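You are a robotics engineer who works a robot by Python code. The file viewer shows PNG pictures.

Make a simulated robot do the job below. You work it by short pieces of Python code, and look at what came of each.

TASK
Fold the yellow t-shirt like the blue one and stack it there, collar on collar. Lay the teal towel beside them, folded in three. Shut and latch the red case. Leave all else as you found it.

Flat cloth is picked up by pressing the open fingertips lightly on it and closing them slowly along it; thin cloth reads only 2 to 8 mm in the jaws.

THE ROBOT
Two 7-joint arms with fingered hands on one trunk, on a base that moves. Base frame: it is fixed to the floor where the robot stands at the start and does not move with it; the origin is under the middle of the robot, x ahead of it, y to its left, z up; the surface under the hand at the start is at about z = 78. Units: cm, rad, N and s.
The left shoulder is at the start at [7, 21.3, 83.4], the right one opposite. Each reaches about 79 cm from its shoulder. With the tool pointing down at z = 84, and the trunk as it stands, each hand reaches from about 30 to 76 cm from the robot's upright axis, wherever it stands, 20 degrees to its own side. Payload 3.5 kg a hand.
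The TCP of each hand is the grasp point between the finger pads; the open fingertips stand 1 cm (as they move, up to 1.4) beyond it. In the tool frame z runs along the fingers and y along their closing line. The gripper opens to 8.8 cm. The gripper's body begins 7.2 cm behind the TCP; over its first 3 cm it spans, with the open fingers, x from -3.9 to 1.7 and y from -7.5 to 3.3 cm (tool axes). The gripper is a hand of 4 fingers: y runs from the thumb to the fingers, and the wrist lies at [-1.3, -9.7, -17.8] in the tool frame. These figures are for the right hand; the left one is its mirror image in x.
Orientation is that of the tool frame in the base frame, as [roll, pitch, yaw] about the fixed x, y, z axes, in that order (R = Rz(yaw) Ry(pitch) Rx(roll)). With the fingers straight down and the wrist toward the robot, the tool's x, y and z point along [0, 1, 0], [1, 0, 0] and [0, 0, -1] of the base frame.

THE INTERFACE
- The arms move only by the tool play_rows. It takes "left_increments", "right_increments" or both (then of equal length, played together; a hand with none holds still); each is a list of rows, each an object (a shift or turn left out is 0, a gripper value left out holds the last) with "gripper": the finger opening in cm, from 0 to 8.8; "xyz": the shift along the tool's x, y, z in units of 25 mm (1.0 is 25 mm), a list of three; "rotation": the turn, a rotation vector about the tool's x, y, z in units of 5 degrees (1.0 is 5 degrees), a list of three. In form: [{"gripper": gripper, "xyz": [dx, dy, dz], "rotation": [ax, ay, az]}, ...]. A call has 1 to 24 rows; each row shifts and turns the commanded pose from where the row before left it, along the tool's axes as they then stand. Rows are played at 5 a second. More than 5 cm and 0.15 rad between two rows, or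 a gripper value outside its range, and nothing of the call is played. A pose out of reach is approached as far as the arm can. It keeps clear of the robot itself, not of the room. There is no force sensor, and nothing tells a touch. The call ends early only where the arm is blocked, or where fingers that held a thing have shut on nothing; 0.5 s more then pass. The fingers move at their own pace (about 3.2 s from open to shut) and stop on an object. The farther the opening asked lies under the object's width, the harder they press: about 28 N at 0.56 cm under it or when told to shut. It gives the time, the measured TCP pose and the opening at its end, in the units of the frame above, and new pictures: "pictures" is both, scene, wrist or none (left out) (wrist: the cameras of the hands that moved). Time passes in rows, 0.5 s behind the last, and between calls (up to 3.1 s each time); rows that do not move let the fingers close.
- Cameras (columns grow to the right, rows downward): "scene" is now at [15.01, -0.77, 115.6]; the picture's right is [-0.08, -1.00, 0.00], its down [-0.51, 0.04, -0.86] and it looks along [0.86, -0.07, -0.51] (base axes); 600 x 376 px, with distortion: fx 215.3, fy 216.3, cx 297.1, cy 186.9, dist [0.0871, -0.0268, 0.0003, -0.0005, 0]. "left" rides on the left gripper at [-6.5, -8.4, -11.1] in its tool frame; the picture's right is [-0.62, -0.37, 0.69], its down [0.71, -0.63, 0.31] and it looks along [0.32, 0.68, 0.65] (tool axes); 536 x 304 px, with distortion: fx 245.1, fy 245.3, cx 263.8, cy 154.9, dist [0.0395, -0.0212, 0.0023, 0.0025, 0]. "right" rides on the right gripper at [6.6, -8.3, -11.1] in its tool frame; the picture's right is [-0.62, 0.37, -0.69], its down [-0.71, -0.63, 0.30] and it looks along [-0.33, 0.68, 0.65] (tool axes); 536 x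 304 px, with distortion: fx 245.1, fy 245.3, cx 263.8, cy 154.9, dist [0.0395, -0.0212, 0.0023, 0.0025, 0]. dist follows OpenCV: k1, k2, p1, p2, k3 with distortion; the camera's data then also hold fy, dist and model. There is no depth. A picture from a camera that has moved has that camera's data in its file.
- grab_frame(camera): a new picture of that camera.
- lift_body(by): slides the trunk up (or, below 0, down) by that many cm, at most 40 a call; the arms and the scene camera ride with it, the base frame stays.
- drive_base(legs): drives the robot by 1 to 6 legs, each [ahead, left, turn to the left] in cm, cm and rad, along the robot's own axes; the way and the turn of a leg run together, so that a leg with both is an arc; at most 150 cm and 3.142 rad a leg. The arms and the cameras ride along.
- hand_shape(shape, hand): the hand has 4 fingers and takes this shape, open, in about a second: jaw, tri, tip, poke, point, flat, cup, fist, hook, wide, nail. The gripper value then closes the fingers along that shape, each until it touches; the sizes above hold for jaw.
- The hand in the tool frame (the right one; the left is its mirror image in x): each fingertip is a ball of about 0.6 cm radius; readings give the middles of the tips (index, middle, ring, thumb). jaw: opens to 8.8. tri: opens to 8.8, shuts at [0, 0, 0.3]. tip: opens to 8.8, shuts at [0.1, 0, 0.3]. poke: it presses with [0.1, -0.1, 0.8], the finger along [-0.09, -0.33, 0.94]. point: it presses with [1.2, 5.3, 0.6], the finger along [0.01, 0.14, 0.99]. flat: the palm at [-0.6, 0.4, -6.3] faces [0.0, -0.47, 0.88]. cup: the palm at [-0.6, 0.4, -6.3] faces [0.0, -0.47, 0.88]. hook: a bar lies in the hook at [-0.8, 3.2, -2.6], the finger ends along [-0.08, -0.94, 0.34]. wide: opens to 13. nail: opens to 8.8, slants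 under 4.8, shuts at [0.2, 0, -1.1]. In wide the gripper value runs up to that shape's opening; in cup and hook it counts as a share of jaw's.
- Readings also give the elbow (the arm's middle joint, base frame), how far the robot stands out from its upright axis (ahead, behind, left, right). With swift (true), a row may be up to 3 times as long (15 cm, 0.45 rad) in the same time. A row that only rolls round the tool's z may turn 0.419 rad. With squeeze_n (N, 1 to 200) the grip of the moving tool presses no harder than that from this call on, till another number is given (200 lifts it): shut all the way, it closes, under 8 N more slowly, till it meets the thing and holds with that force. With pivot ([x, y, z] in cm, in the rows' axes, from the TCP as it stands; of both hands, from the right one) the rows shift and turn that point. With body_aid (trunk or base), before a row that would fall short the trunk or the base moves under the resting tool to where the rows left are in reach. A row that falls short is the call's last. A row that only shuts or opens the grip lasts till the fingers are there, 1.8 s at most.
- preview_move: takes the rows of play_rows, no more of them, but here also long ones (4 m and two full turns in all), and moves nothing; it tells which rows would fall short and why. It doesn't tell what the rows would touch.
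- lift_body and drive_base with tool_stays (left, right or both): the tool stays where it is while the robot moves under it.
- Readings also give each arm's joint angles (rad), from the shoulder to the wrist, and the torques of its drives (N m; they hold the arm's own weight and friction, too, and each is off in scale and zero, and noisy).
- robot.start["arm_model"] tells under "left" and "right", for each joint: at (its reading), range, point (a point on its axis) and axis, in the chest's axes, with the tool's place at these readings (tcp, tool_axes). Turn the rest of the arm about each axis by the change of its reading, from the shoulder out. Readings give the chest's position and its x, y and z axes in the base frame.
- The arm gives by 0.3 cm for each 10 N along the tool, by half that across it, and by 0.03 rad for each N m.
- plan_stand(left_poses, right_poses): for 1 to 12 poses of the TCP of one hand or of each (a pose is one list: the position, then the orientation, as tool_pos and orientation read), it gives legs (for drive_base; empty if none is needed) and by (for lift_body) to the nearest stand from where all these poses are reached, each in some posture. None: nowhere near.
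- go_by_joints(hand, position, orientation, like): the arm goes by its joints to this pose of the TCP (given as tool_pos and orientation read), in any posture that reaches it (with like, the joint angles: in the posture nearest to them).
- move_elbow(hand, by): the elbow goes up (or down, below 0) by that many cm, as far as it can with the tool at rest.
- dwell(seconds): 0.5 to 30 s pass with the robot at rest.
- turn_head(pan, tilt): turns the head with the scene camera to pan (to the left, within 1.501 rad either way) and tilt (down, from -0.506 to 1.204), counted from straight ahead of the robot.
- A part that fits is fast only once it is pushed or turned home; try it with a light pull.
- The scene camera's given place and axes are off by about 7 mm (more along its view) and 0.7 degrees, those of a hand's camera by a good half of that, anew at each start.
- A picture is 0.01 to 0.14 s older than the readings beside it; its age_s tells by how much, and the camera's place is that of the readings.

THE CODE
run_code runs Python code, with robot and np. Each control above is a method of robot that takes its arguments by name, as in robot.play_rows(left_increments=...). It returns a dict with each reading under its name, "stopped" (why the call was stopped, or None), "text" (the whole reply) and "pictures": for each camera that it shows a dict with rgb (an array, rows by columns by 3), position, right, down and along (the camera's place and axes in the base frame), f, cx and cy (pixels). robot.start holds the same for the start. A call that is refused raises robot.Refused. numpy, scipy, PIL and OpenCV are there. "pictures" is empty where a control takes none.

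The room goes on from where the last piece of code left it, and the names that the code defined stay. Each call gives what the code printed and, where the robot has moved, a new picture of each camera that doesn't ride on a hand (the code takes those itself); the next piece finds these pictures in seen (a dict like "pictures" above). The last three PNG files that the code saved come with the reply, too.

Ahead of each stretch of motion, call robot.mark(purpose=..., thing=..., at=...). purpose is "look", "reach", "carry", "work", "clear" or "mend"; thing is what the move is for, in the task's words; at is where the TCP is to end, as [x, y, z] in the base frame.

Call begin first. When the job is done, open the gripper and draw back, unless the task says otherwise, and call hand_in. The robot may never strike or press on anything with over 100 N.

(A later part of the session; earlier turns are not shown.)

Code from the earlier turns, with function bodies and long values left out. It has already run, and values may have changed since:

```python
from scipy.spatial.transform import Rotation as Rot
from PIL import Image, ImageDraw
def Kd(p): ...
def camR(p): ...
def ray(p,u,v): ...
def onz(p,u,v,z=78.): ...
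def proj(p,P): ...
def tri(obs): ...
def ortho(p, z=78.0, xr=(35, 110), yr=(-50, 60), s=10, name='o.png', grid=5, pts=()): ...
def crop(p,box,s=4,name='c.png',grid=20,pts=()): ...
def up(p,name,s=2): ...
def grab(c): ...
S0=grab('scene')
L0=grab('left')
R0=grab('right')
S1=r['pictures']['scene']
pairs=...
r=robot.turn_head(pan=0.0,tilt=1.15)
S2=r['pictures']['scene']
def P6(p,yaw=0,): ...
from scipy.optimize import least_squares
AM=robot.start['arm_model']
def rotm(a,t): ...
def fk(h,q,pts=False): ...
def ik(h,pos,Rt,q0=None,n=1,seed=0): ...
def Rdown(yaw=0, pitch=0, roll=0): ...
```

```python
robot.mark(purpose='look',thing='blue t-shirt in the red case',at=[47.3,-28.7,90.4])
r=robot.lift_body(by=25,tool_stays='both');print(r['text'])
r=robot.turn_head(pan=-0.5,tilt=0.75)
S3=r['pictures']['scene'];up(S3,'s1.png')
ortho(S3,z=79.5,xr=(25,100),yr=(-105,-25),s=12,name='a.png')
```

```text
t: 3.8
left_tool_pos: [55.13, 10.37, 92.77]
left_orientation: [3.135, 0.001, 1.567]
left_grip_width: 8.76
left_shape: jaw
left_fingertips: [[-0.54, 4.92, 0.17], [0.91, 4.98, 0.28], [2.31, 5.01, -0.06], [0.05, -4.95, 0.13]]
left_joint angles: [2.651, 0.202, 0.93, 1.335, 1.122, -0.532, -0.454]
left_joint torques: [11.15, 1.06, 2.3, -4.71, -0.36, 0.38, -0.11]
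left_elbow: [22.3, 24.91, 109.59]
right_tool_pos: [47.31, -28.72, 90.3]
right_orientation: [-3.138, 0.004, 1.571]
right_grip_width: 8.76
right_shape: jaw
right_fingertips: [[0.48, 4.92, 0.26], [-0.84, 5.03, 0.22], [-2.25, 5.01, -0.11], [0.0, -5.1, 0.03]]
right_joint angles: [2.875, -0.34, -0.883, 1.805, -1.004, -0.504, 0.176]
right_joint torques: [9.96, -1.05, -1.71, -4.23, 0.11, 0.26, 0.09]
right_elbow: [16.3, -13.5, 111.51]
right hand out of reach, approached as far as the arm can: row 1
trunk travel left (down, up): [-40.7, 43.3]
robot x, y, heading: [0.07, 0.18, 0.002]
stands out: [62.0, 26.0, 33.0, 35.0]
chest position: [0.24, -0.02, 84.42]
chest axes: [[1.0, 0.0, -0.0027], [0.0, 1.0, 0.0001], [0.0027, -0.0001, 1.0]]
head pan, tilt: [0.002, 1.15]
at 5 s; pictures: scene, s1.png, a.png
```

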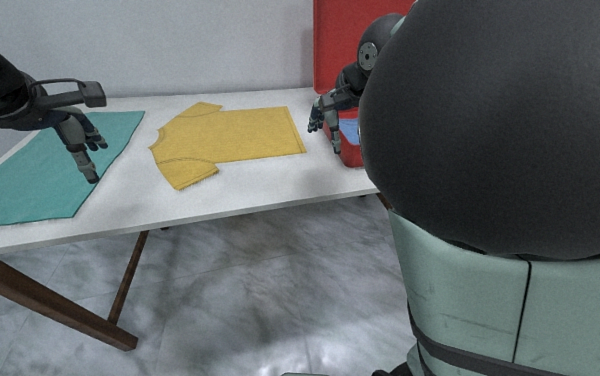

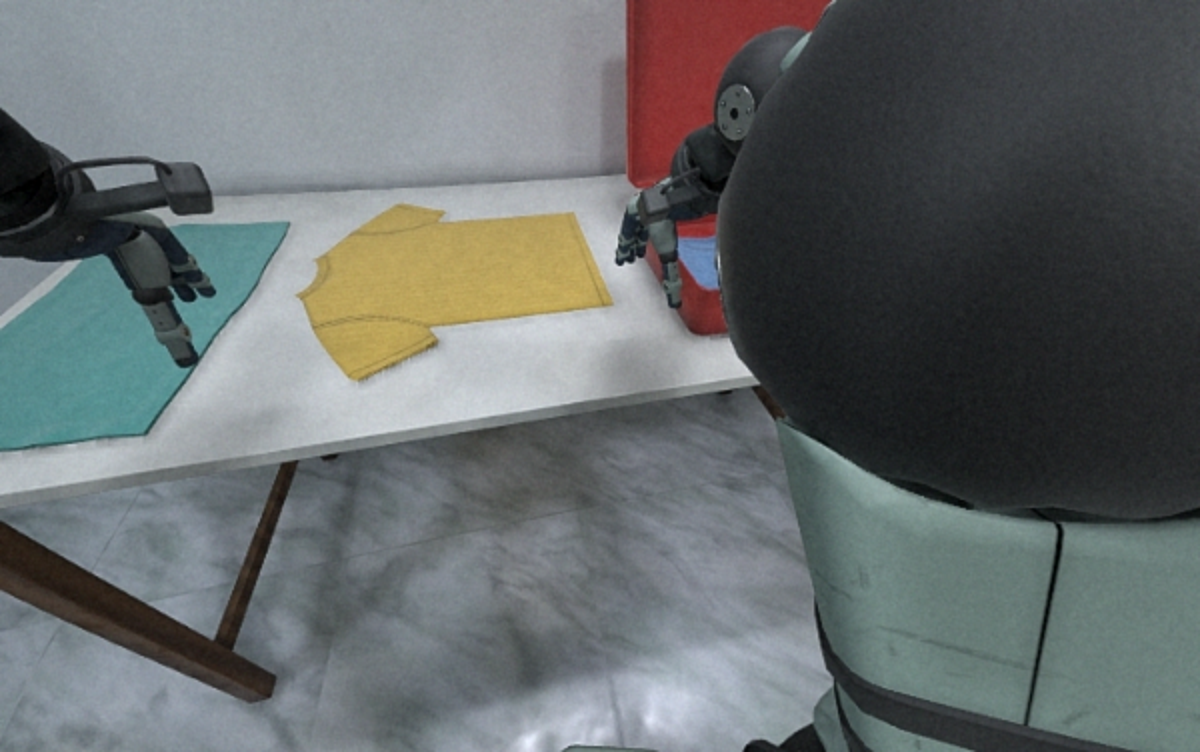

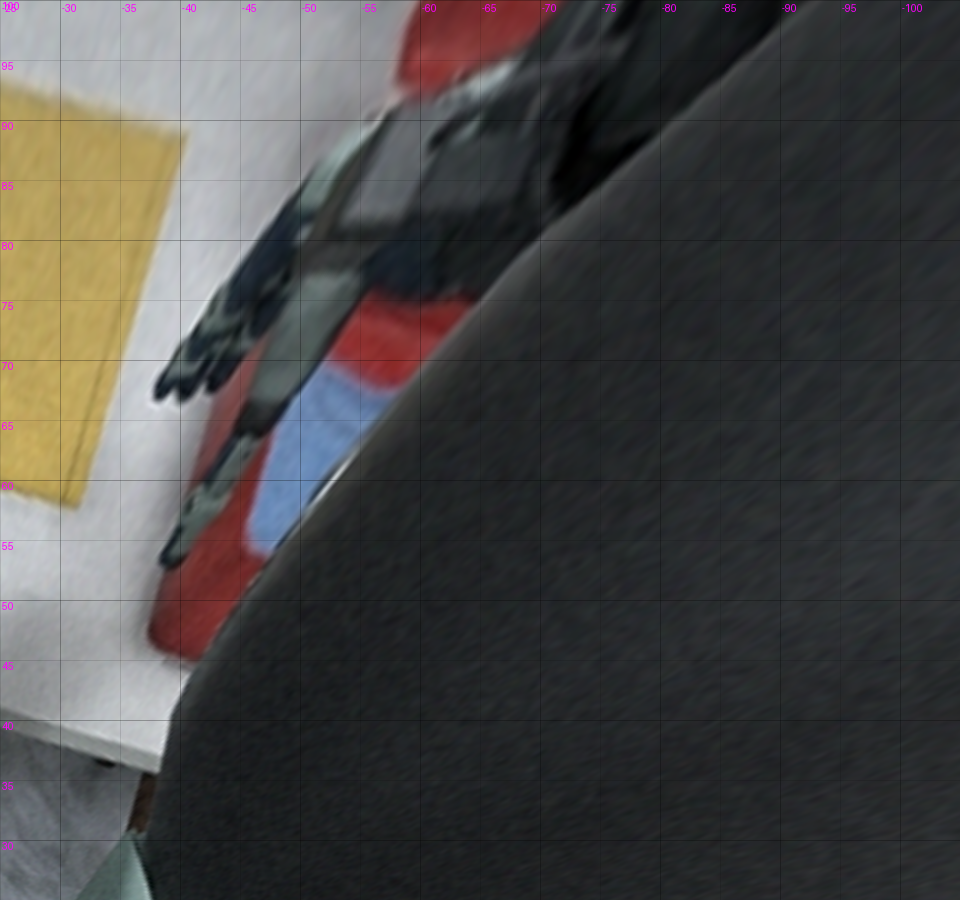

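```python
def manifold(h,pos,Rt,n=60):
    m=AM[h];lo,hi=np.array(m['range']).T;rng=np.random.default_rng(1);out=[]
    for k in range(n):
        q,e=ik(h,pos,Rt,rng.uniform(lo,hi))
        if e<0.1:
            P=fk(h,q,True)[2];out.append((P[3],q,np.minimum(q-lo,hi-q).min()))
    out.sort(key=lambda a:a[0][2]);return out
for dz,pos in [(1,[47.3,-28.7,90.3]),(25,[47.3,-28.7,90.3]),(25,[50,-15,78.5]),(25,[70,-15,78.5]),(25,[35,-15,78.5])]:
    print(dz,pos)
    o=manifold('right',np.array(pos)-[0,0,83.4+dz],Rdown(),40)
    for a in o[::max(1,len(o)//8)]: print('  ',a[0].round(0),a[1].round(2),round(a[2],2))
```

```text
1 [47.3, -28.7, 90.3]
   [ 17. -42.  19.] [ 2.72  0.85  1.09  1.71  1.44 -0.31 -0.77] 0.03
   [ 17. -42.  19.] [ 2.72  0.85  1.09  1.71  1.44 -0.31 -0.77] 0.03
   [ 17. -42.  19.] [ 2.72  0.85  1.09  1.71  1.44 -0.31 -0.77] 0.03
   [ 17. -42.  19.] [ 2.72  0.85  1.09  1.71  1.44 -0.31 -0.77] 0.03
   [ 17. -42.  19.] [-0.43  2.29 -2.05  1.71  1.44 -0.31 -0.77] 0.03
   [ 13. -39.  23.] [-0.15  2.45 -2.54  1.78  1.06 -0.48 -0.64] 0.03
   [ 13. -39.  23.] [-0.15  2.45 -2.54  1.78  1.06 -0.48 -0.64] 0.03
   [ 18. -13.  26.] [ 2.8  -0.37 -0.98  1.77 -1.12 -0.46  0.22] 0.03
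   [ 15. -15.  28.] [ 2.94 -0.27 -0.75  1.81 -0.85 -0.54  0.12] 0.03
25 [47.3, -28.7, 90.3]
   [ 21. -47.   0.] [ 1.5   1.18  1.93  2.12  1.44  0.38 -0.7 ] 0.03
   [ 20. -48.   1.] [ 1.62  1.19  1.78  2.13  1.38  0.36 -0.69] 0.09
   [ 20. -48.   2.] [ 1.74  1.19  1.63  2.13  1.33  0.35 -0.68] 0.14
   [ 20. -48.   5.] [ 2.01  1.18  1.29  2.14  1.21  0.32 -0.66] 0.26
   [ 19. -47.   7.] [ 2.14  1.16  1.13  2.15  1.14  0.3  -0.64] 0.32
   [ 19. -45.  12.] [-0.64  2.13 -2.54  2.17  0.88  0.24 -0.58] 0.03
   [ 19. -45.  12.] [-0.64  2.13 -2.54  2.17  0.88  0.24 -0.58] 0.03
   [ 28. -13.  19.] [ 2.35 -0.37 -0.84  2.16 -0.92  0.25 -0.09] 0.03
   [ 28. -13.  19.] [ 2.38 -0.35 -0.8   2.17 -0.88  0.24 -0.1 ] 0.06
25 [50, -15, 78.5]
   [ 30. -38.  -9.] [ 1.14  0.69  1.95  1.92  1.44  0.85 -0.56] 0.03
   [ 30. -38.  -6.] [ 1.3   0.71  1.72  1.94  1.32  0.79 -0.51] 0.15
   [ 31. -38.  -4.] [ 1.37  0.71  1.63  1.94  1.27  0.76 -0.48] 0.2
   [ 31. -38.  -3.] [ 1.46  0.71  1.5   1.95  1.21  0.73 -0.45] 0.26
   [ 31. -38.   0.] [ 1.62  0.68  1.29  1.97  1.1   0.67 -0.39] 0.37
   [ 32. -36.   5.] [ 1.84  0.59  0.98  1.99  0.91  0.59 -0.28] 0.53
   [ 32. -35.   6.] [ 1.88  0.56  0.92  1.99  0.87  0.58 -0.26] 0.52
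   [ 30. -11.  15.] [ 2.24 -0.37 -0.1   2.03 -0.12  0.43  0.32] 0.03
25 [70, -15, 78.5]
   [ 34. -26. -11.] [ 1.09  0.2   2.54  0.79  0.72  0.93 -2.02] 0.03
   [ 35. -26.  -9.] [ 1.19  0.24  2.28  0.74  0.82  0.77 -1.77] 0.28
   [ 35. -26.  -6.] [ 1.31  0.26  1.98  0.71  0.87  0.57 -1.53] 0.58
   [ 36. -25.  -2.] [ 1.52  0.23  1.35  0.74  0.81  0.19 -1.06] 0.64
   [ 36. -25.  -1.] [ 1.58  0.21  1.13  0.78  0.75  0.08 -0.9 ] 0.61
   [ 36. -24.   1.] [ 1.66  0.17  0.87  0.83  0.63 -0.04 -0.68] 0.57
   [ 36. -24.   2.] [ 1.69  0.15  0.77  0.85  0.59 -0.08 -0.61] 0.55
   [ 36. -22.   3.] [ 1.75  0.08  0.52  0.89  0.44 -0.16 -0.39] 0.48
   [ 36. -21.   4.] [ 1.78  0.04  0.39  0.91  0.34 -0.19 -0.27] 0.44
25 [35, -15, 78.5]
at 5 s; pictures: none, as the robot has not moved
```

```python
qR=np.array([1.6,0.68,1.3,1.95,1.1,0.67,-0.4]);qL=qR*[1,1,1,1,1,1,1]
def rng_x(h,y,z,dz,Rt,q0):
    res=[]
    for xs in (np.arange(55,15,-1.),np.arange(55,90,1.)):
        q=q0.copy();last=None
        for x in xs:
            q,e=ik(h,np.array([x,y,z-83.4-dz]),Rt,q)
            if e>0.15: break
            last=x
        res.append(last)
    return res
print(manifold('left',np.array([50,15,78.5-108.4]),Rdown(),10))
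for dz in [15,20,25,30,35]:
    print(dz,[(z,yaw,[None if a is None else int(a) for a in rng_x('right',-15,z,dz,Rdown(yaw),qR)]) for z in (78.5,90) for yaw in (0,0.5)])
```

```text
[(array([29.55747293, 37.9372436 , -9.10463602]), array([ 1.14395722,  0.6871226 ,  1.94660904,  1.92032019,  1.43607347,
        0.85430076, -0.56132399]), np.float64(0.03000653096658379)), (array([30.22629566, 38.41006027, -6.01546068]), array([ 1.29719436,  0.71166413,  1.73132776,  1.93679878,  1.32484732,
        0.78889229, -0.50709451]), np.float64(0.14123268280475365)), (array([31.66714819, 37.31862475,  1.7691186 ]), array([ 1.67997285,  0.66225625,  1.20352362,  1.97158703,  1.04976631,
        0.64870534, -0.35759746]), np.float64(0.41631368976002636)), (array([32.24138191, 35.29156388,  5.94042629]), array([ 1.86189823,  0.57115521,  0.93995665,  1.98795003,  0.88909668,
        0.58303153, -0.26533303]), np.float64(0.5253199702424509)), (array([30.12501914, 10.85261992, 15.02680232]), array([ 2.24315969, -0.37134801, -0.09453385,  2.02788197, -0.1152494 ,
        0.42716059,  0.32062855]), np.float64(0.03008199340358364))]
15 [(78.5, 0, [41, 75]), (78.5, 0.5, [39, 73]), (90, 0, [39, 74]), (90, 0.5, [37, 73])]
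20 [(78.5, 0, [40, 75]), (78.5, 0.5, [38, 73]), (90, 0, [40, 75]), (90, 0.5, [39, 73])]
25 [(78.5, 0, [37, 74]), (78.5, 0.5, [36, 72]), (90, 0, [41, 75]), (90, 0.5, [39, 74])]
30 [(78.5, 0, [33, 73]), (78.5, 0.5, [32, 71]), (90, 0, [40, 75]), (90, 0.5, [39, 73])]
35 [(78.5, 0, [30, 71]), (78.5, 0.5, [25, 69]), (90, 0, [38, 74]), (90, 0.5, [37, 73])]
at 5 s; pictures: none, as the robot has not moved
```

```python
TH=-0.281
U=np.array([np.cos(TH),np.sin(TH),0]);V=np.array([-np.sin(TH),np.cos(TH),0]);Z=np.array([0,0,1.])
def W(u,v,z=78.): return U*u+V*v+Z*z
def T(p): p=np.array(p,float);return np.array([p@U,p@V,p[2]])
def orthoT(p,z=78.,ur=(45,115),vr=(-25,70),s=12,name='o.png',grid=5,pts=()):
    q=dict(p);Rz=np.stack([U,V,Z])
    for k in('position','right','down','along'): q[k]=Rz@np.array(p[k],float)
    return ortho(q,z,ur,vr,s,name,grid,pts)
ST={}
def upd(r):
    global ST
    ST=r;return r
def rob():
    x,y,h=ST['robot x, y, heading'];t=T([x,y,0]);return np.array([t[0],t[1],h-TH])
robot.mark(purpose='reach',thing='yellow t-shirt',at=list(W(59.5,17.5,84)))
r=upd(robot.lift_body(by=29))
r=upd(robot.drive_base(legs=[[14.0,0.3,-0.283]]));print(r['text']);print(rob())
```

```text
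t: 11.2
left_tool_pos: [69.55, -7.1, 121.79]
left_orientation: [3.136, 0.001, 1.284]
left_grip_width: 8.76
left_shape: jaw
left_fingertips: [[-0.54, 4.92, 0.17], [0.91, 4.98, 0.28], [2.31, 5.01, -0.06], [0.05, -4.95, 0.13]]
left_joint angles: [2.655, 0.202, 0.929, 1.335, 1.124, -0.534, -0.454]
left_joint torques: [11.42, 1.52, 2.65, -4.14, -0.3, 0.52, -0.01]
left_elbow: [42.0, 16.1, 138.59]
right_tool_pos: [51.09, -42.46, 119.31]
right_orientation: [-3.138, 0.003, 1.288]
right_grip_width: 8.76
right_shape: jaw
right_fingertips: [[0.48, 4.92, 0.26], [-0.84, 5.03, 0.22], [-2.25, 5.01, -0.11], [0.0, -5.1, 0.03]]
right_joint angles: [2.876, -0.342, -0.885, 1.805, -1.009, -0.506, 0.178]
right_joint torques: [10.18, -1.23, -1.95, -3.66, 0.03, 0.3, 0.01]
right_elbow: [25.38, -19.1, 140.5]
trunk travel left (down, up): [-69.7, 14.3]
robot x, y, heading: [13.56, -1.56, -0.287]
stands out: [62.0, 26.0, 33.0, 35.0]
chest position: [13.95, -1.77, 113.43]
chest axes: [[0.9601, -0.2795, -0.0033], [0.2795, 0.9602, 0.0003], [0.0031, -0.0012, 1.0]]
head pan, tilt: [-0.499, 0.749]
[ 1.34607717e+01  2.26159801e+00 -6.00000000e-03]
at 11 s; pictures: scene
```

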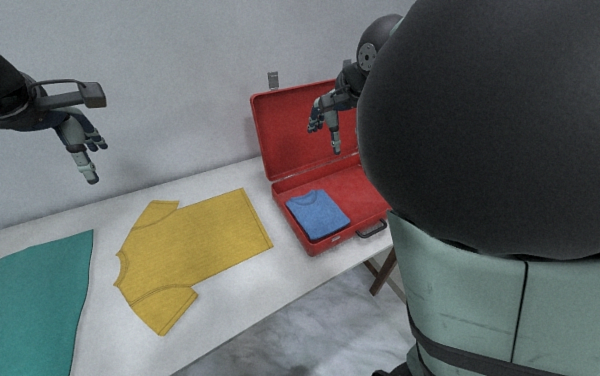

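```python
S4=grab('scene');L4=grab('left');R4=grab('right')
crop(S4,(240,60,410,270),6,'a.png',10)
orthoT(S4,80,(50,100),(-80,-15),16,'b.png')
orthoT(S4,78,(42,120),(-25,70),12,'c.png')
```

```text
at 11 s; pictures: a.png, b.png, c.png
```

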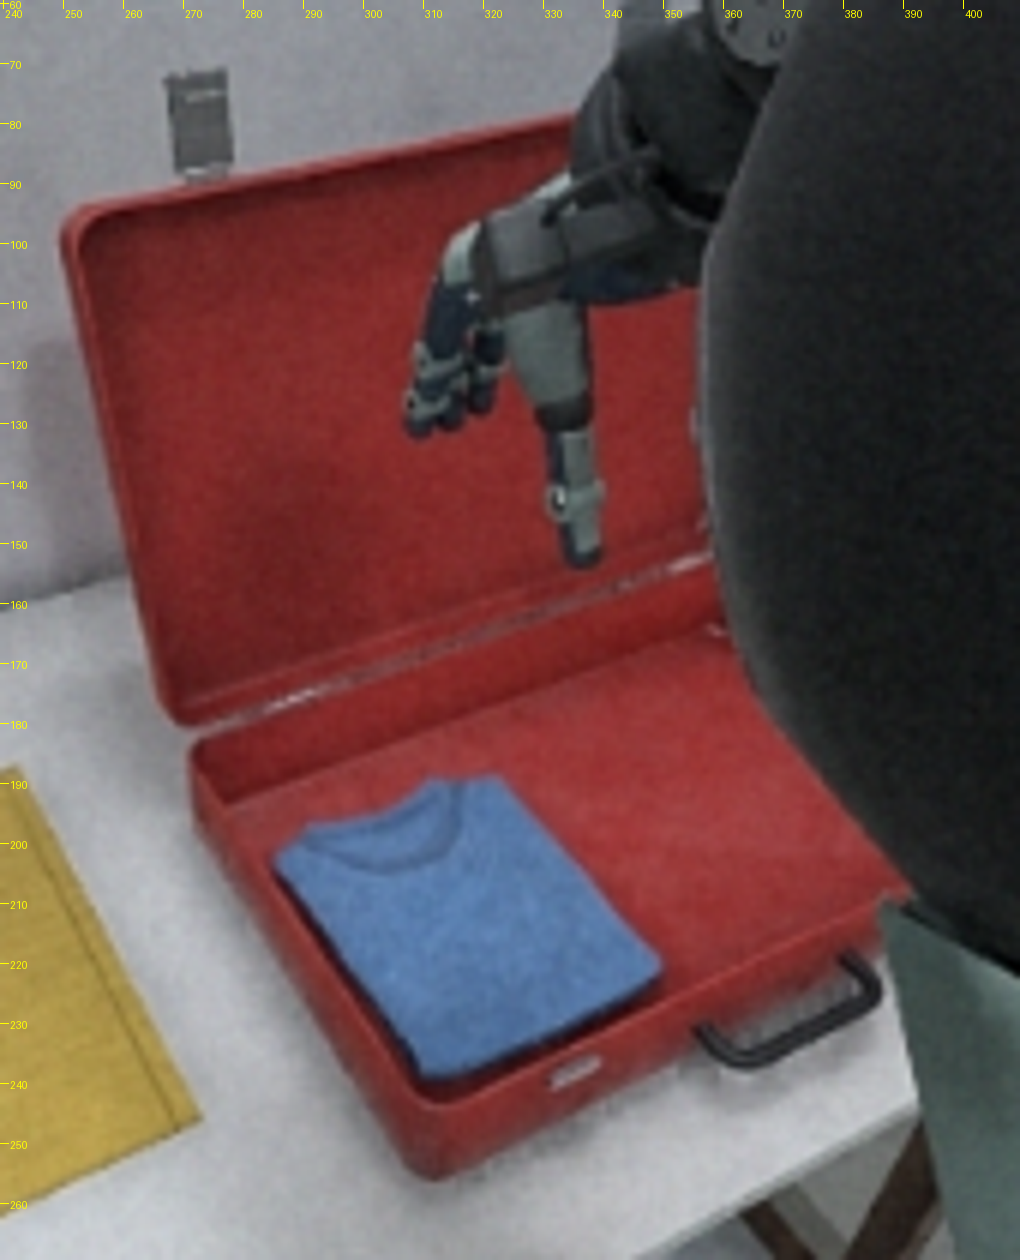

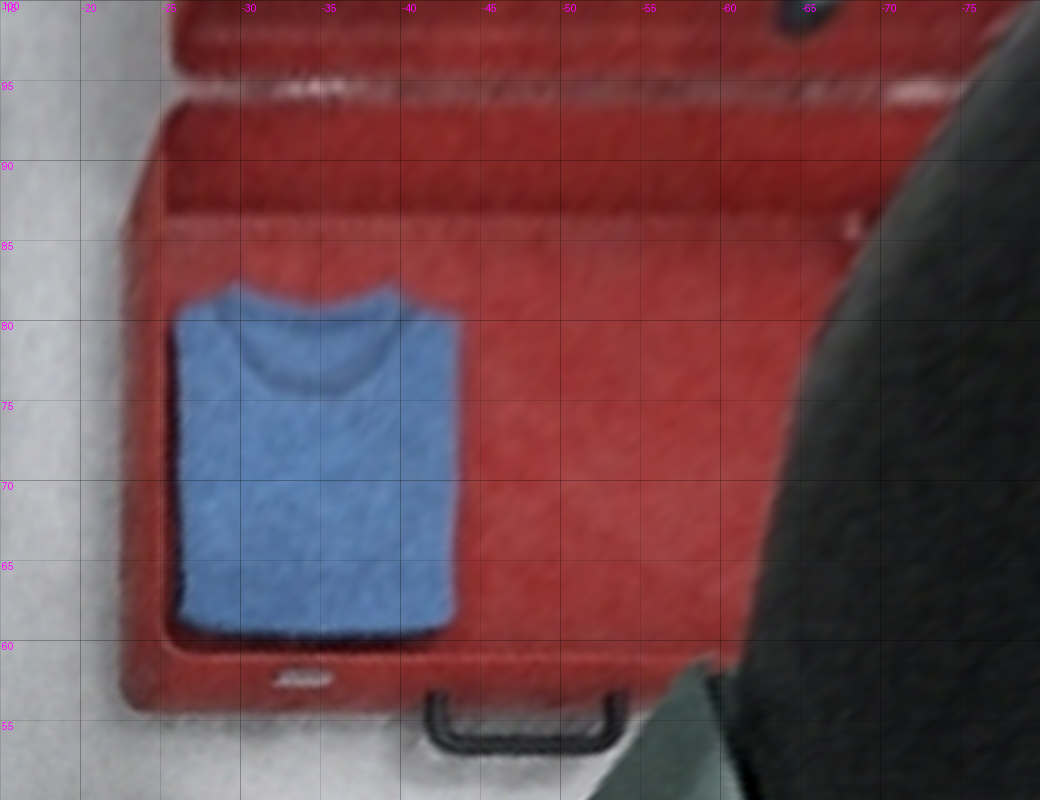

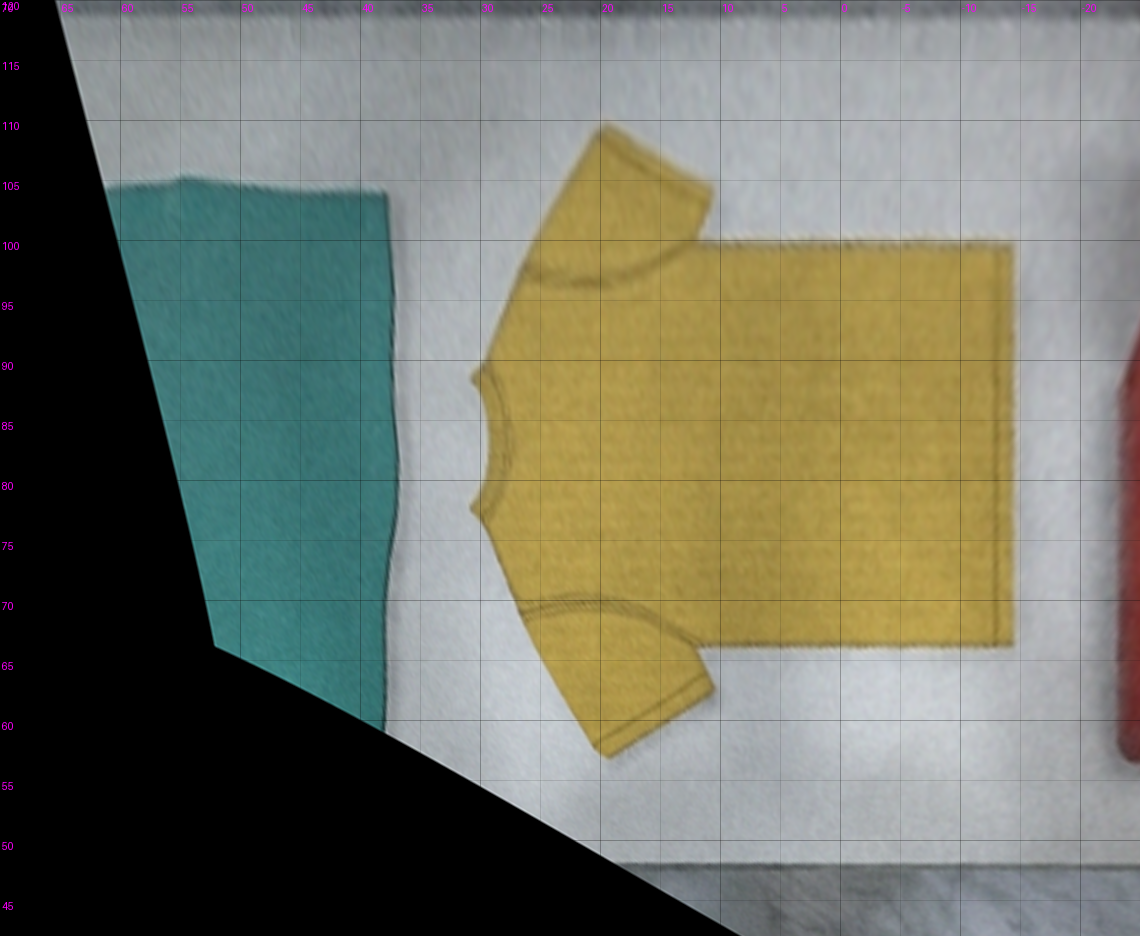

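```python
from scipy.interpolate import CubicSpline, PchipInterpolator
from scipy.spatial.transform import Slerp
RT=np.stack([U,V,Z],1)   # table -> base
def pose(u,v,z,yaw=0,pitch=0,roll=0):
    return (W(u,v,z),RT@Rdown(np.radians(yaw),np.radians(pitch),np.radians(roll)))
def meas(h): return (np.array(ST[h+'_tool_pos'],float),Rot.from_euler('xyz',ST[h+'_orientation']).as_matrix())
def ypr(R):
    R0=np.array([[0,1,0],[1,0,0],[0,0,-1.]]).T
    M=RT.T@R@R0.T  # = Rz(yaw) Ry(-pitch) Rx(roll)
    a=Rot.from_matrix(M).as_euler('ZYX',degrees=True);return np.array([a[0],-a[1],a[2]])
def vec(P): return np.r_[T(P[0]),ypr(P[1])]
CMD={}
def sync(*hs):
    for h in hs or('left','right'): CMD[h]=meas(h)
def show():
    for h in('left','right'):
        print(h,'meas',vec(meas(h)).round(2),'cmd',vec(CMD[h]).round(2) if h in CMD else None,'grip',ST[h+'_grip_width'],'\n    q',ST[h+'_joint angles'],'tq',ST[h+'_joint torques'])
    print('t',ST['t'],'robot',rob().round(3),'chest z',ST['chest position'][2],'stopped',ST['stopped'])
    for l in ST['text'].split('\n'):
        if ':' in l and l.split(':')[0] in ST: continue
        if l.strip(): print('  !',l)
def six(w): w=list(w);return np.array(w+[0]*(6-len(w)),float)
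def path(h,wps,n,ease=True,start=None):
    """smooth path of n rows through way points (u,v,z,yaw,pitch,roll)"""
    X=np.array([vec(CMD[h]) if start is None else six(start)]+[six(w) for w in wps])
    d=np.maximum(np.linalg.norm(np.diff(X[:,:3],axis=0),axis=1),np.linalg.norm(np.diff(X[:,3:],axis=0),axis=1)*0.55)+1e-3
    s=np.r_[0,np.cumsum(d)]/d.sum();t=np.arange(1,n+1)/n
    if ease: t=0.45*t+0.55*(0.5-0.5*np.cos(np.pi*t))
    f=PchipInterpolator(s,X) if len(X)>2 else (lambda t:X[0]+np.outer(t,X[1]-X[0]))
    return list(f(t))
def rows(h,pts,grip=None):
    p,R=CMD[h];out=[]
    for i,w in enumerate(pts):
        p2,R2=pose(*six(w));d=R.T@(p2-p);a=Rot.from_matrix(R.T@R2).as_rotvec()
        row={'xyz':[float(x) for x in d/2.5],'rotation':[float(x) for x in np.degrees(a)/5]}
        g=grip[i] if isinstance(grip,(list,np.ndarray)) else grip
        if g is not None: row['gripper']=float(g)
        out.append(row);p,R=p2,R2
    return out,(p,R)
def play(left=None,right=None,gl=None,gr=None,preview=False,quiet=False,**kw):
    a={};end={}
    for h,pts,g in(('left',left,gl),('right',right,gr)):
        if pts is not None: a[h+'_increments'],end[h]=rows(h,pts,g)
    if preview:
        print(robot.preview_move(**a)['text']);return
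    r=upd(robot.play_rows(**a,**kw));CMD.update(end)
    if not quiet: show()
    return r
def chestT(P):
    c=np.array(ST['chest position']);A=np.array(ST['chest axes']).T
    return A.T@(P[0]-c),A.T@P[1]
def ikT(h,w,q0):
    return ik(h,*chestT(pose(*six(w))),q0)
sync();show()
print(vec(pose(1,2,3,20,10,5)))
pl=path('left',[(61.5,16.5,84)],14);pr=path('right',[(68.3,-11.5,84)],14)
play(pl,pr,3.6,3.0,preview=True)
for h,w in(('left',(61.5,16.5,84)),('right',(68.3,-11.5,84))):
    for a in manifold(h,*chestT(pose(*w)),16): print(h,a[0].round(0),a[1].round(2),round(a[2],2))
```

```text
left meas [ 6.8790e+01  1.2470e+01  1.2179e+02 -3.3000e-01  3.2000e-01 -6.0000e-02] cmd [ 6.8790e+01  1.2470e+01  1.2179e+02 -3.3000e-01  3.2000e-01 -6.0000e-02] grip 8.76 
    q [2.655, 0.202, 0.929, 1.335, 1.124, -0.534, -0.454] tq [11.42, 1.52, 2.65, -4.14, -0.3, 0.52, -0.01]
right meas [ 6.0860e+01 -2.6630e+01  1.1931e+02 -1.0000e-01 -2.1000e-01 -1.7000e-01] cmd [ 6.0860e+01 -2.6630e+01  1.1931e+02 -1.0000e-01 -2.1000e-01 -1.7000e-01] grip 8.76 
    q [2.876, -0.342, -0.885, 1.805, -1.009, -0.506, 0.178] tq [10.18, -1.23, -1.95, -3.66, 0.03, 0.3, 0.01]
t 11.2 robot [ 1.3461e+01  2.2620e+00 -6.0000e-03] chest z 113.43 stopped None
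[ 1.  2.  3. 20. 10.  5.]
every row is in reach
left fingertips at the last pose, as now bent (base frame): [[68.1, -3.0, 83.9], [68.6, -1.7, 83.8], [69.0, -0.3, 84.1], [58.8, 0.2, 83.9]]
right fingertips at the last pose, as now bent (base frame): [[67.1, -30.8, 83.9], [66.9, -32.2, 83.8], [66.5, -33.5, 84.1], [57.5, -28.5, 84.0]]
left [31. 38. -6.] [ 1.32  0.7   1.72  2.04  1.44  0.8  -0.34] 0.03
left [31. 38. -3.] [ 1.43  0.7   1.57  2.05  1.35  0.77 -0.31] 0.11
left [31. 38. -0.] [ 1.57  0.69  1.38  2.06  1.24  0.72 -0.27] 0.23
left [32. 37.  3.] [ 1.73  0.64  1.17  2.07  1.11  0.67 -0.21] 0.35
left [32. 32. 10.] [ 2.03  0.44  0.73  2.1   0.79  0.57 -0.07] 0.41
left [29. 11. 16.] [ 2.3  -0.37 -0.03  2.13 -0.06  0.48  0.34] 0.03
left [31. 18. 17.] [ 2.28 -0.1   0.19  2.12  0.21  0.48  0.21] 0.3
right [ 30. -35. -12.] [ 1.04  0.55  2.18  1.69  1.44  0.93 -0.82] 0.03
right [ 31. -36.  -9.] [ 1.17  0.59  1.98  1.71  1.35  0.84 -0.75] 0.12
right [ 32. -36.  -2.] [ 1.49  0.62  1.5   1.75  1.14  0.66 -0.57] 0.33
right [ 33. -35.   3.] [ 1.71  0.56  1.17  1.77  0.97  0.54 -0.44] 0.5
right [ 33. -29.  10.] [ 2.01  0.34  0.68  1.81  0.66  0.39 -0.2 ] 0.7
right [ 31. -11.  14.] [ 2.2  -0.37 -0.11  1.84 -0.11  0.28  0.34] 0.03
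right [ 32. -18.  15.] [ 2.19 -0.09  0.17  1.84  0.18  0.29  0.14] 0.31
at 11 s; pictures: scene
```

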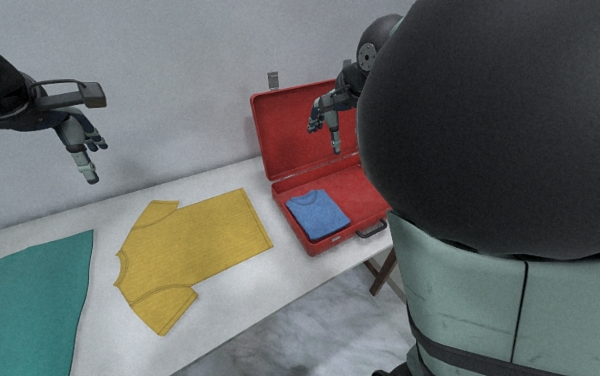

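```python
np.set_printoptions(suppress=True,precision=2,linewidth=160)
robot.mark(purpose='reach',thing='yellow t-shirt: near sleeve and hem corner',at=list(W(61.5,16.5,82)))
pl=path('left',[(61.5,16.5,82)],14);pr=path('right',[(68.3,-11.5,82)],14)
r=play(pl,pr,3.8,3.2,pictures='wrist')
L5=r['pictures']['left'];R5=r['pictures']['right']
print(r['left_fingertips'],r['right_fingertips'])
r=upd(robot.turn_head(pan=0,tilt=0.9));S5=r['pictures']['scene']
up(L5,'a.png');up(R5,'b.png');up(S5,'c.png')
```

```text
left meas [61.39 16.47 82.01 -0.22 -0.02 -0.17] cmd [61.5 16.5 82.   0.  -0.   0. ] grip 3.85 
    q [1.984, 0.419, 0.7, 2.086, 0.744, 0.621, -0.082] tq [12.8, -0.74, 3.71, -0.34, -0.01, 0.55, -0.02]
right meas [ 68.18 -11.43  82.06  -0.16  -0.21  -0.11] cmd [ 68.3 -11.5  82.    0.   -0.    0. ] grip 3.12 
    q [2.152, -0.175, 0.094, 1.827, 0.113, 0.318, 0.204] tq [17.24, 1.1, 0.4, -2.03, 0.15, 0.35, 0.04]
t 15.1 robot [13.46  2.26 -0.01] chest z 113.43 stopped None
[[-0.52, 2.42, 0.31], [0.92, 2.55, 0.4], [2.31, 2.58, -0.05], [-0.04, -2.61, 0.21]] [[0.47, 2.19, 0.27], [-0.93, 2.19, 0.35], [-2.37, 2.2, 0.03], [-0.01, -2.23, 0.27]]
at 16 s; pictures: scene, a.png, b.png, c.png
```

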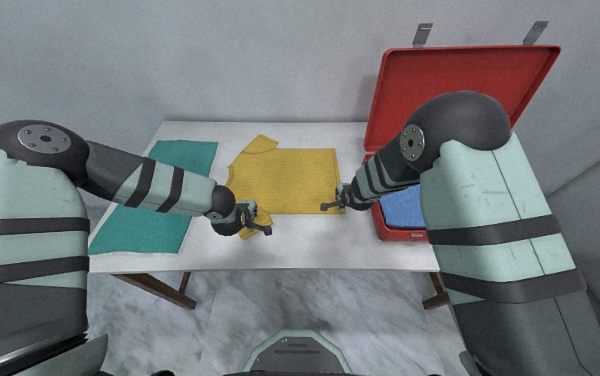

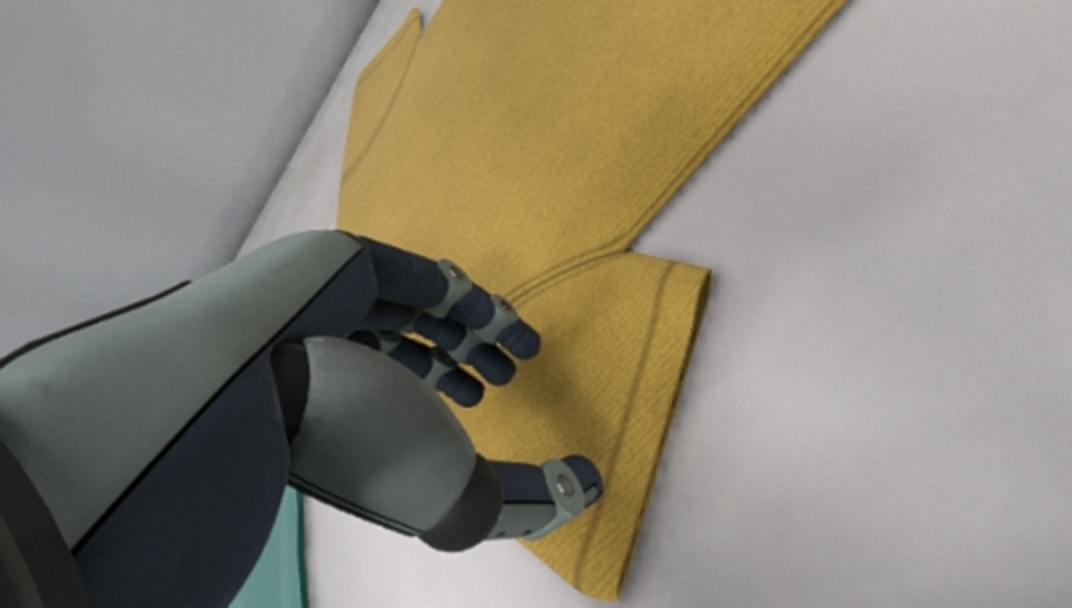

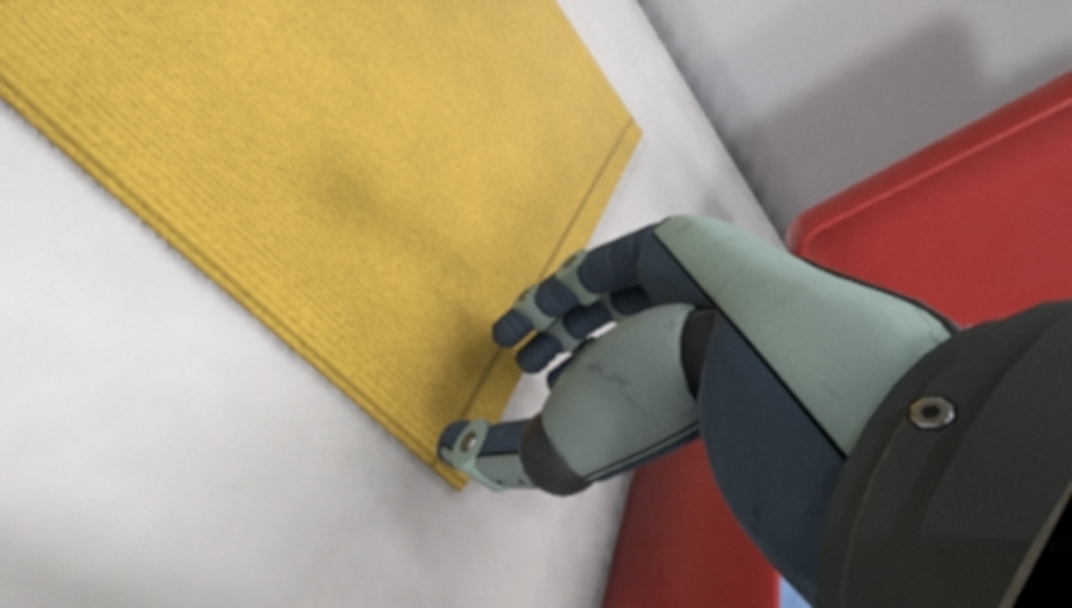

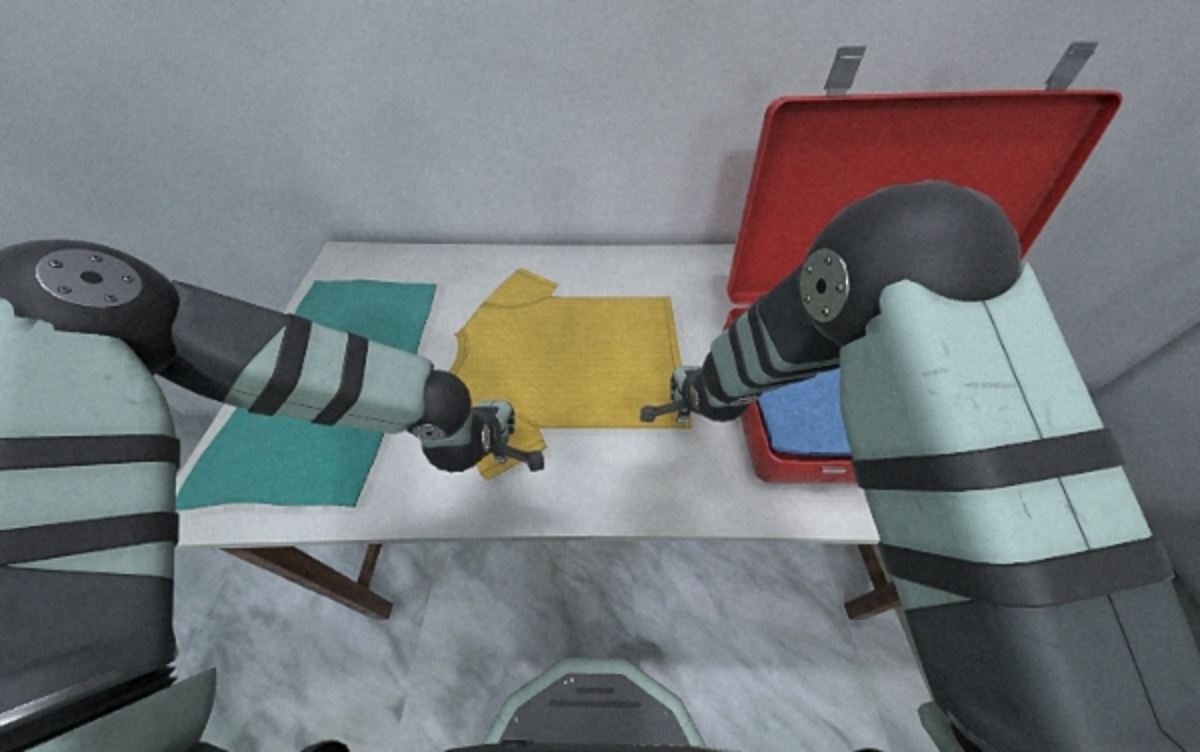

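```python
def tips(h):
    p,R=meas(h);return [p+R@np.array(t) for t in ST[h+'_fingertips']]
for k,o in {'sleeve in':[(L0,456.5,46.5),(L5,355.5,134.5)],'armpit':[(L0,421.5,40),(L5,314.5,125)],'hem near':[(R0,242.5,159.5),(R5,230,245.5)],'hem far':[(R0,324,99.5),(R5,320.5,65.5)],
  'hem near S':[(S4,273,245.5),(R5,230,245.5),(S0,401,219),(S5,345.5,214)],'sleeve S':[(L5,355.5,134.5),(S0,308,214.5),(S5,273.5,223)]}.items():
    X,e=tri(o);print(k,T(X),e)
crop(L5,(200,100,400,304),5,'a.png',20,tips('left'))
crop(R5,(170,120,340,280),6,'b.png',20,tips('right'))
A=orthoT(L5,78.2,(52,76),(4,28),25,None,1,[T(t) for t in tips('left')]);B=orthoT(R5,78.2,(56,80),(-20,4),25,None,1,[T(t) for t in tips('right')])
def cat(ims,name):
    I=Image.new('RGB',(sum(i.width for i in ims),max(i.height for i in ims)));x=0
    for i in ims: I.paste(i,(x,0));x+=i.width
    I.save(name)
cat([A,B],'c.png')
```

```text
sleeve in [62.66 10.52 78.83] [array([-0.8, -0.6]), array([1.3, 0.7])]
armpit [65.86 12.02 78.87] [array([-0.3, -0.4]), array([0.5, 0.5])]
hem near [ 66.93 -13.95  77.29] [array([1.7, 0.2]), array([-3.2,  0.5])]
hem far [ 99.33 -13.37  77.46] [array([ 0.7, -0.7]), array([-1. ,  1.1])]
hem near S [ 67.05 -14.79  76.9 ] [array([ 0.4, -0.1]), array([1.8, 6. ]), array([-1.2,  0.9]), array([-0.7, -1.4])]
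sleeve S [62.97 10.26 77.81] [array([8. , 0.6]), array([-0.1, -0.1]), array([-0.8, -1.1])]
at 16 s; pictures: a.png, b.png, c.png
```

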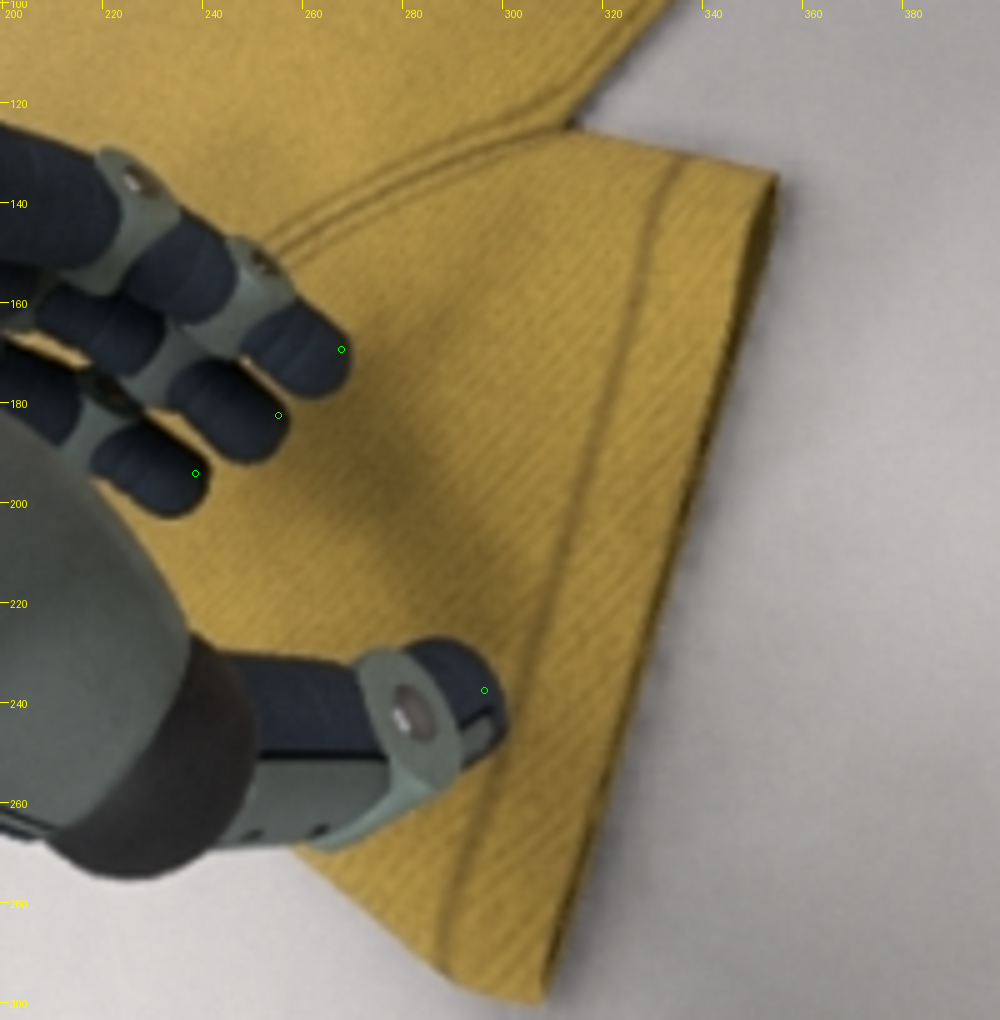

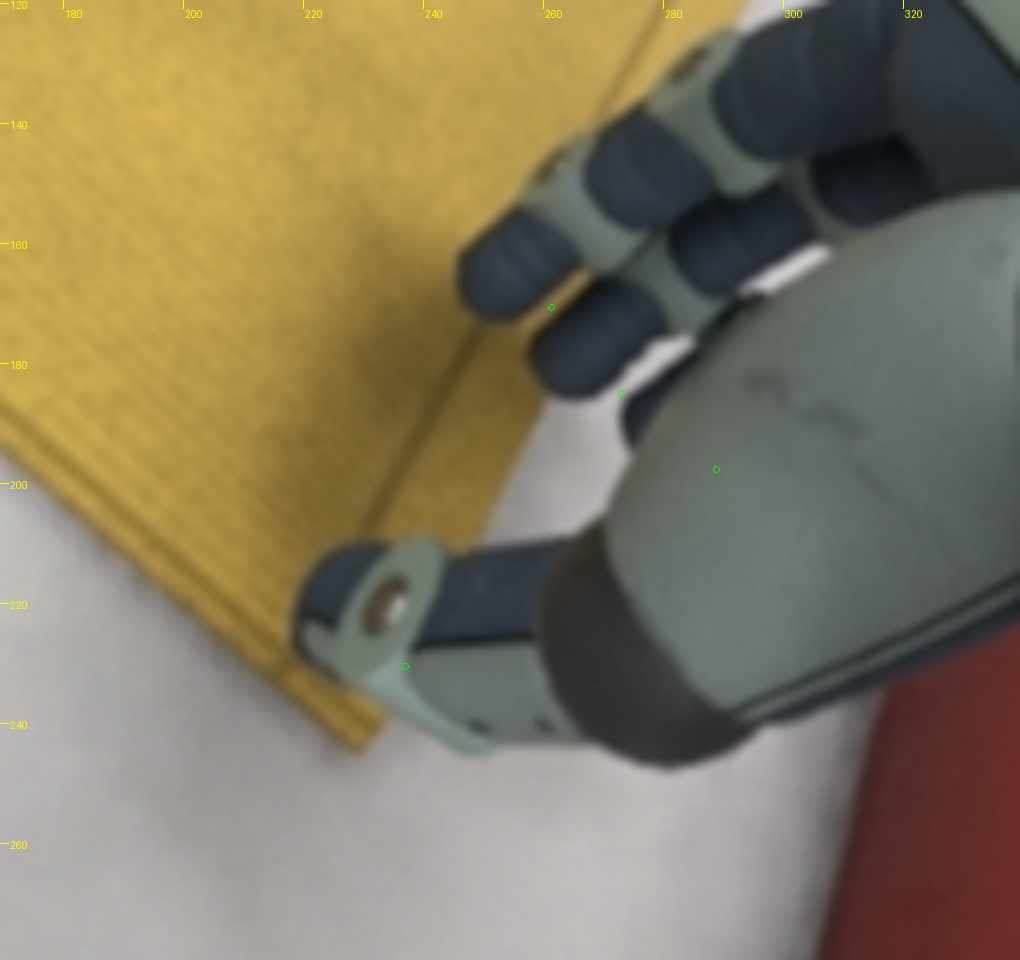

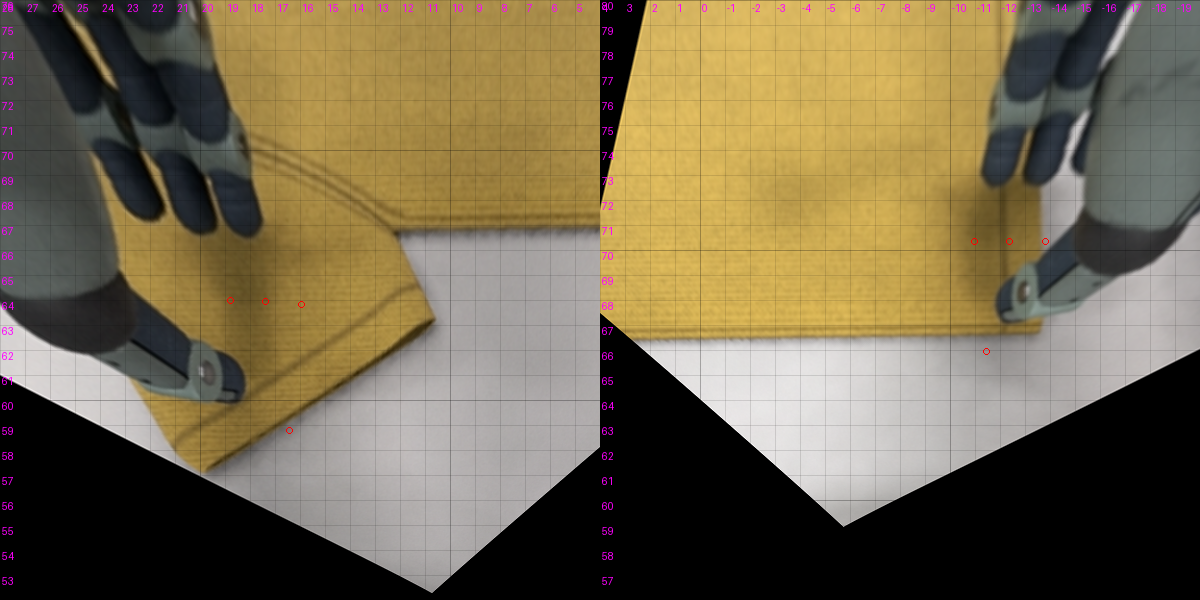

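```python
CORR={}
def fix(p,h):
    if h not in CORR: return p
    q=dict(p);q['position']=np.array(p['position'])+camR(p)@CORR[h];return q
obs={'left':(L5,[(0,260.5,170.5),(1,249,183.5),(2,233,194.5),(3,289.5,239)]),'right':(R5,[(0,253,165.5),(1,265.5,178.5),(3,228.5,221)])}
for h,(p,o) in obs.items():
    tp=tips(h)
    def f(x):
        q=dict(p);q['position']=p['position']+camR(p)@x
        return np.r_[np.concatenate([proj(q,tp[i])[0]-[u,v] for i,u,v in o]),x[2]*3]
    s=least_squares(f,np.zeros(3));CORR[h]=s.x;print(h,s.x,s.fun)
l0,l5,r0,r5=fix(L0,'left'),fix(L5,'left'),fix(R0,'right'),fix(R5,'right')
for k,o in {'sleeve in':[(l0,456.5,46.5),(l5,355.5,134.5)],'armpit':[(l0,421.5,40),(l5,314.5,125)],'hem near':[(r0,242.5,159.5),(r5,230,245.5)],'hem far':[(r0,324,99.5),(r5,320.5,65.5)]}.items():
    X,e=tri(o);print(k,T(X),e)
A=orthoT(l5,78.2,(52,76),(4,28),25,None,1,[T(t) for t in tips('left')]);B=orthoT(r5,78.2,(56,80),(-20,4),25,None,1,[T(t) for t in tips('right')])
cat([A,B],'c.png')
orthoT(S5,78,(42,120),(-25,70),12,'b.png')
```

```text
left [ 0.42 -0.05  0.06] [ 1.11 -0.38  0.16 -0.03 -0.41  0.52 -0.7  -0.07  0.18]
right [ 0.54  0.41 -0.33] [ 0.6  -0.92 -0.18  0.26 -0.35  0.55 -0.99]
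sleeve in [62.56 10.25 78.6 ] [array([-0.5, -0.4]), array([0.8, 0.5])]
armpit [65.8  11.74 78.58] [array([-0.1, -0.2]), array([0.2, 0.2])]
hem near [ 66.66 -14.47  77.85] [array([1.3, 0.2]), array([-2.4,  0.4])]
hem far [ 99.44 -13.96  77.8 ] [array([ 0.7, -0.6]), array([-0.8,  1. ])]
at 16 s; pictures: c.png, b.png
```

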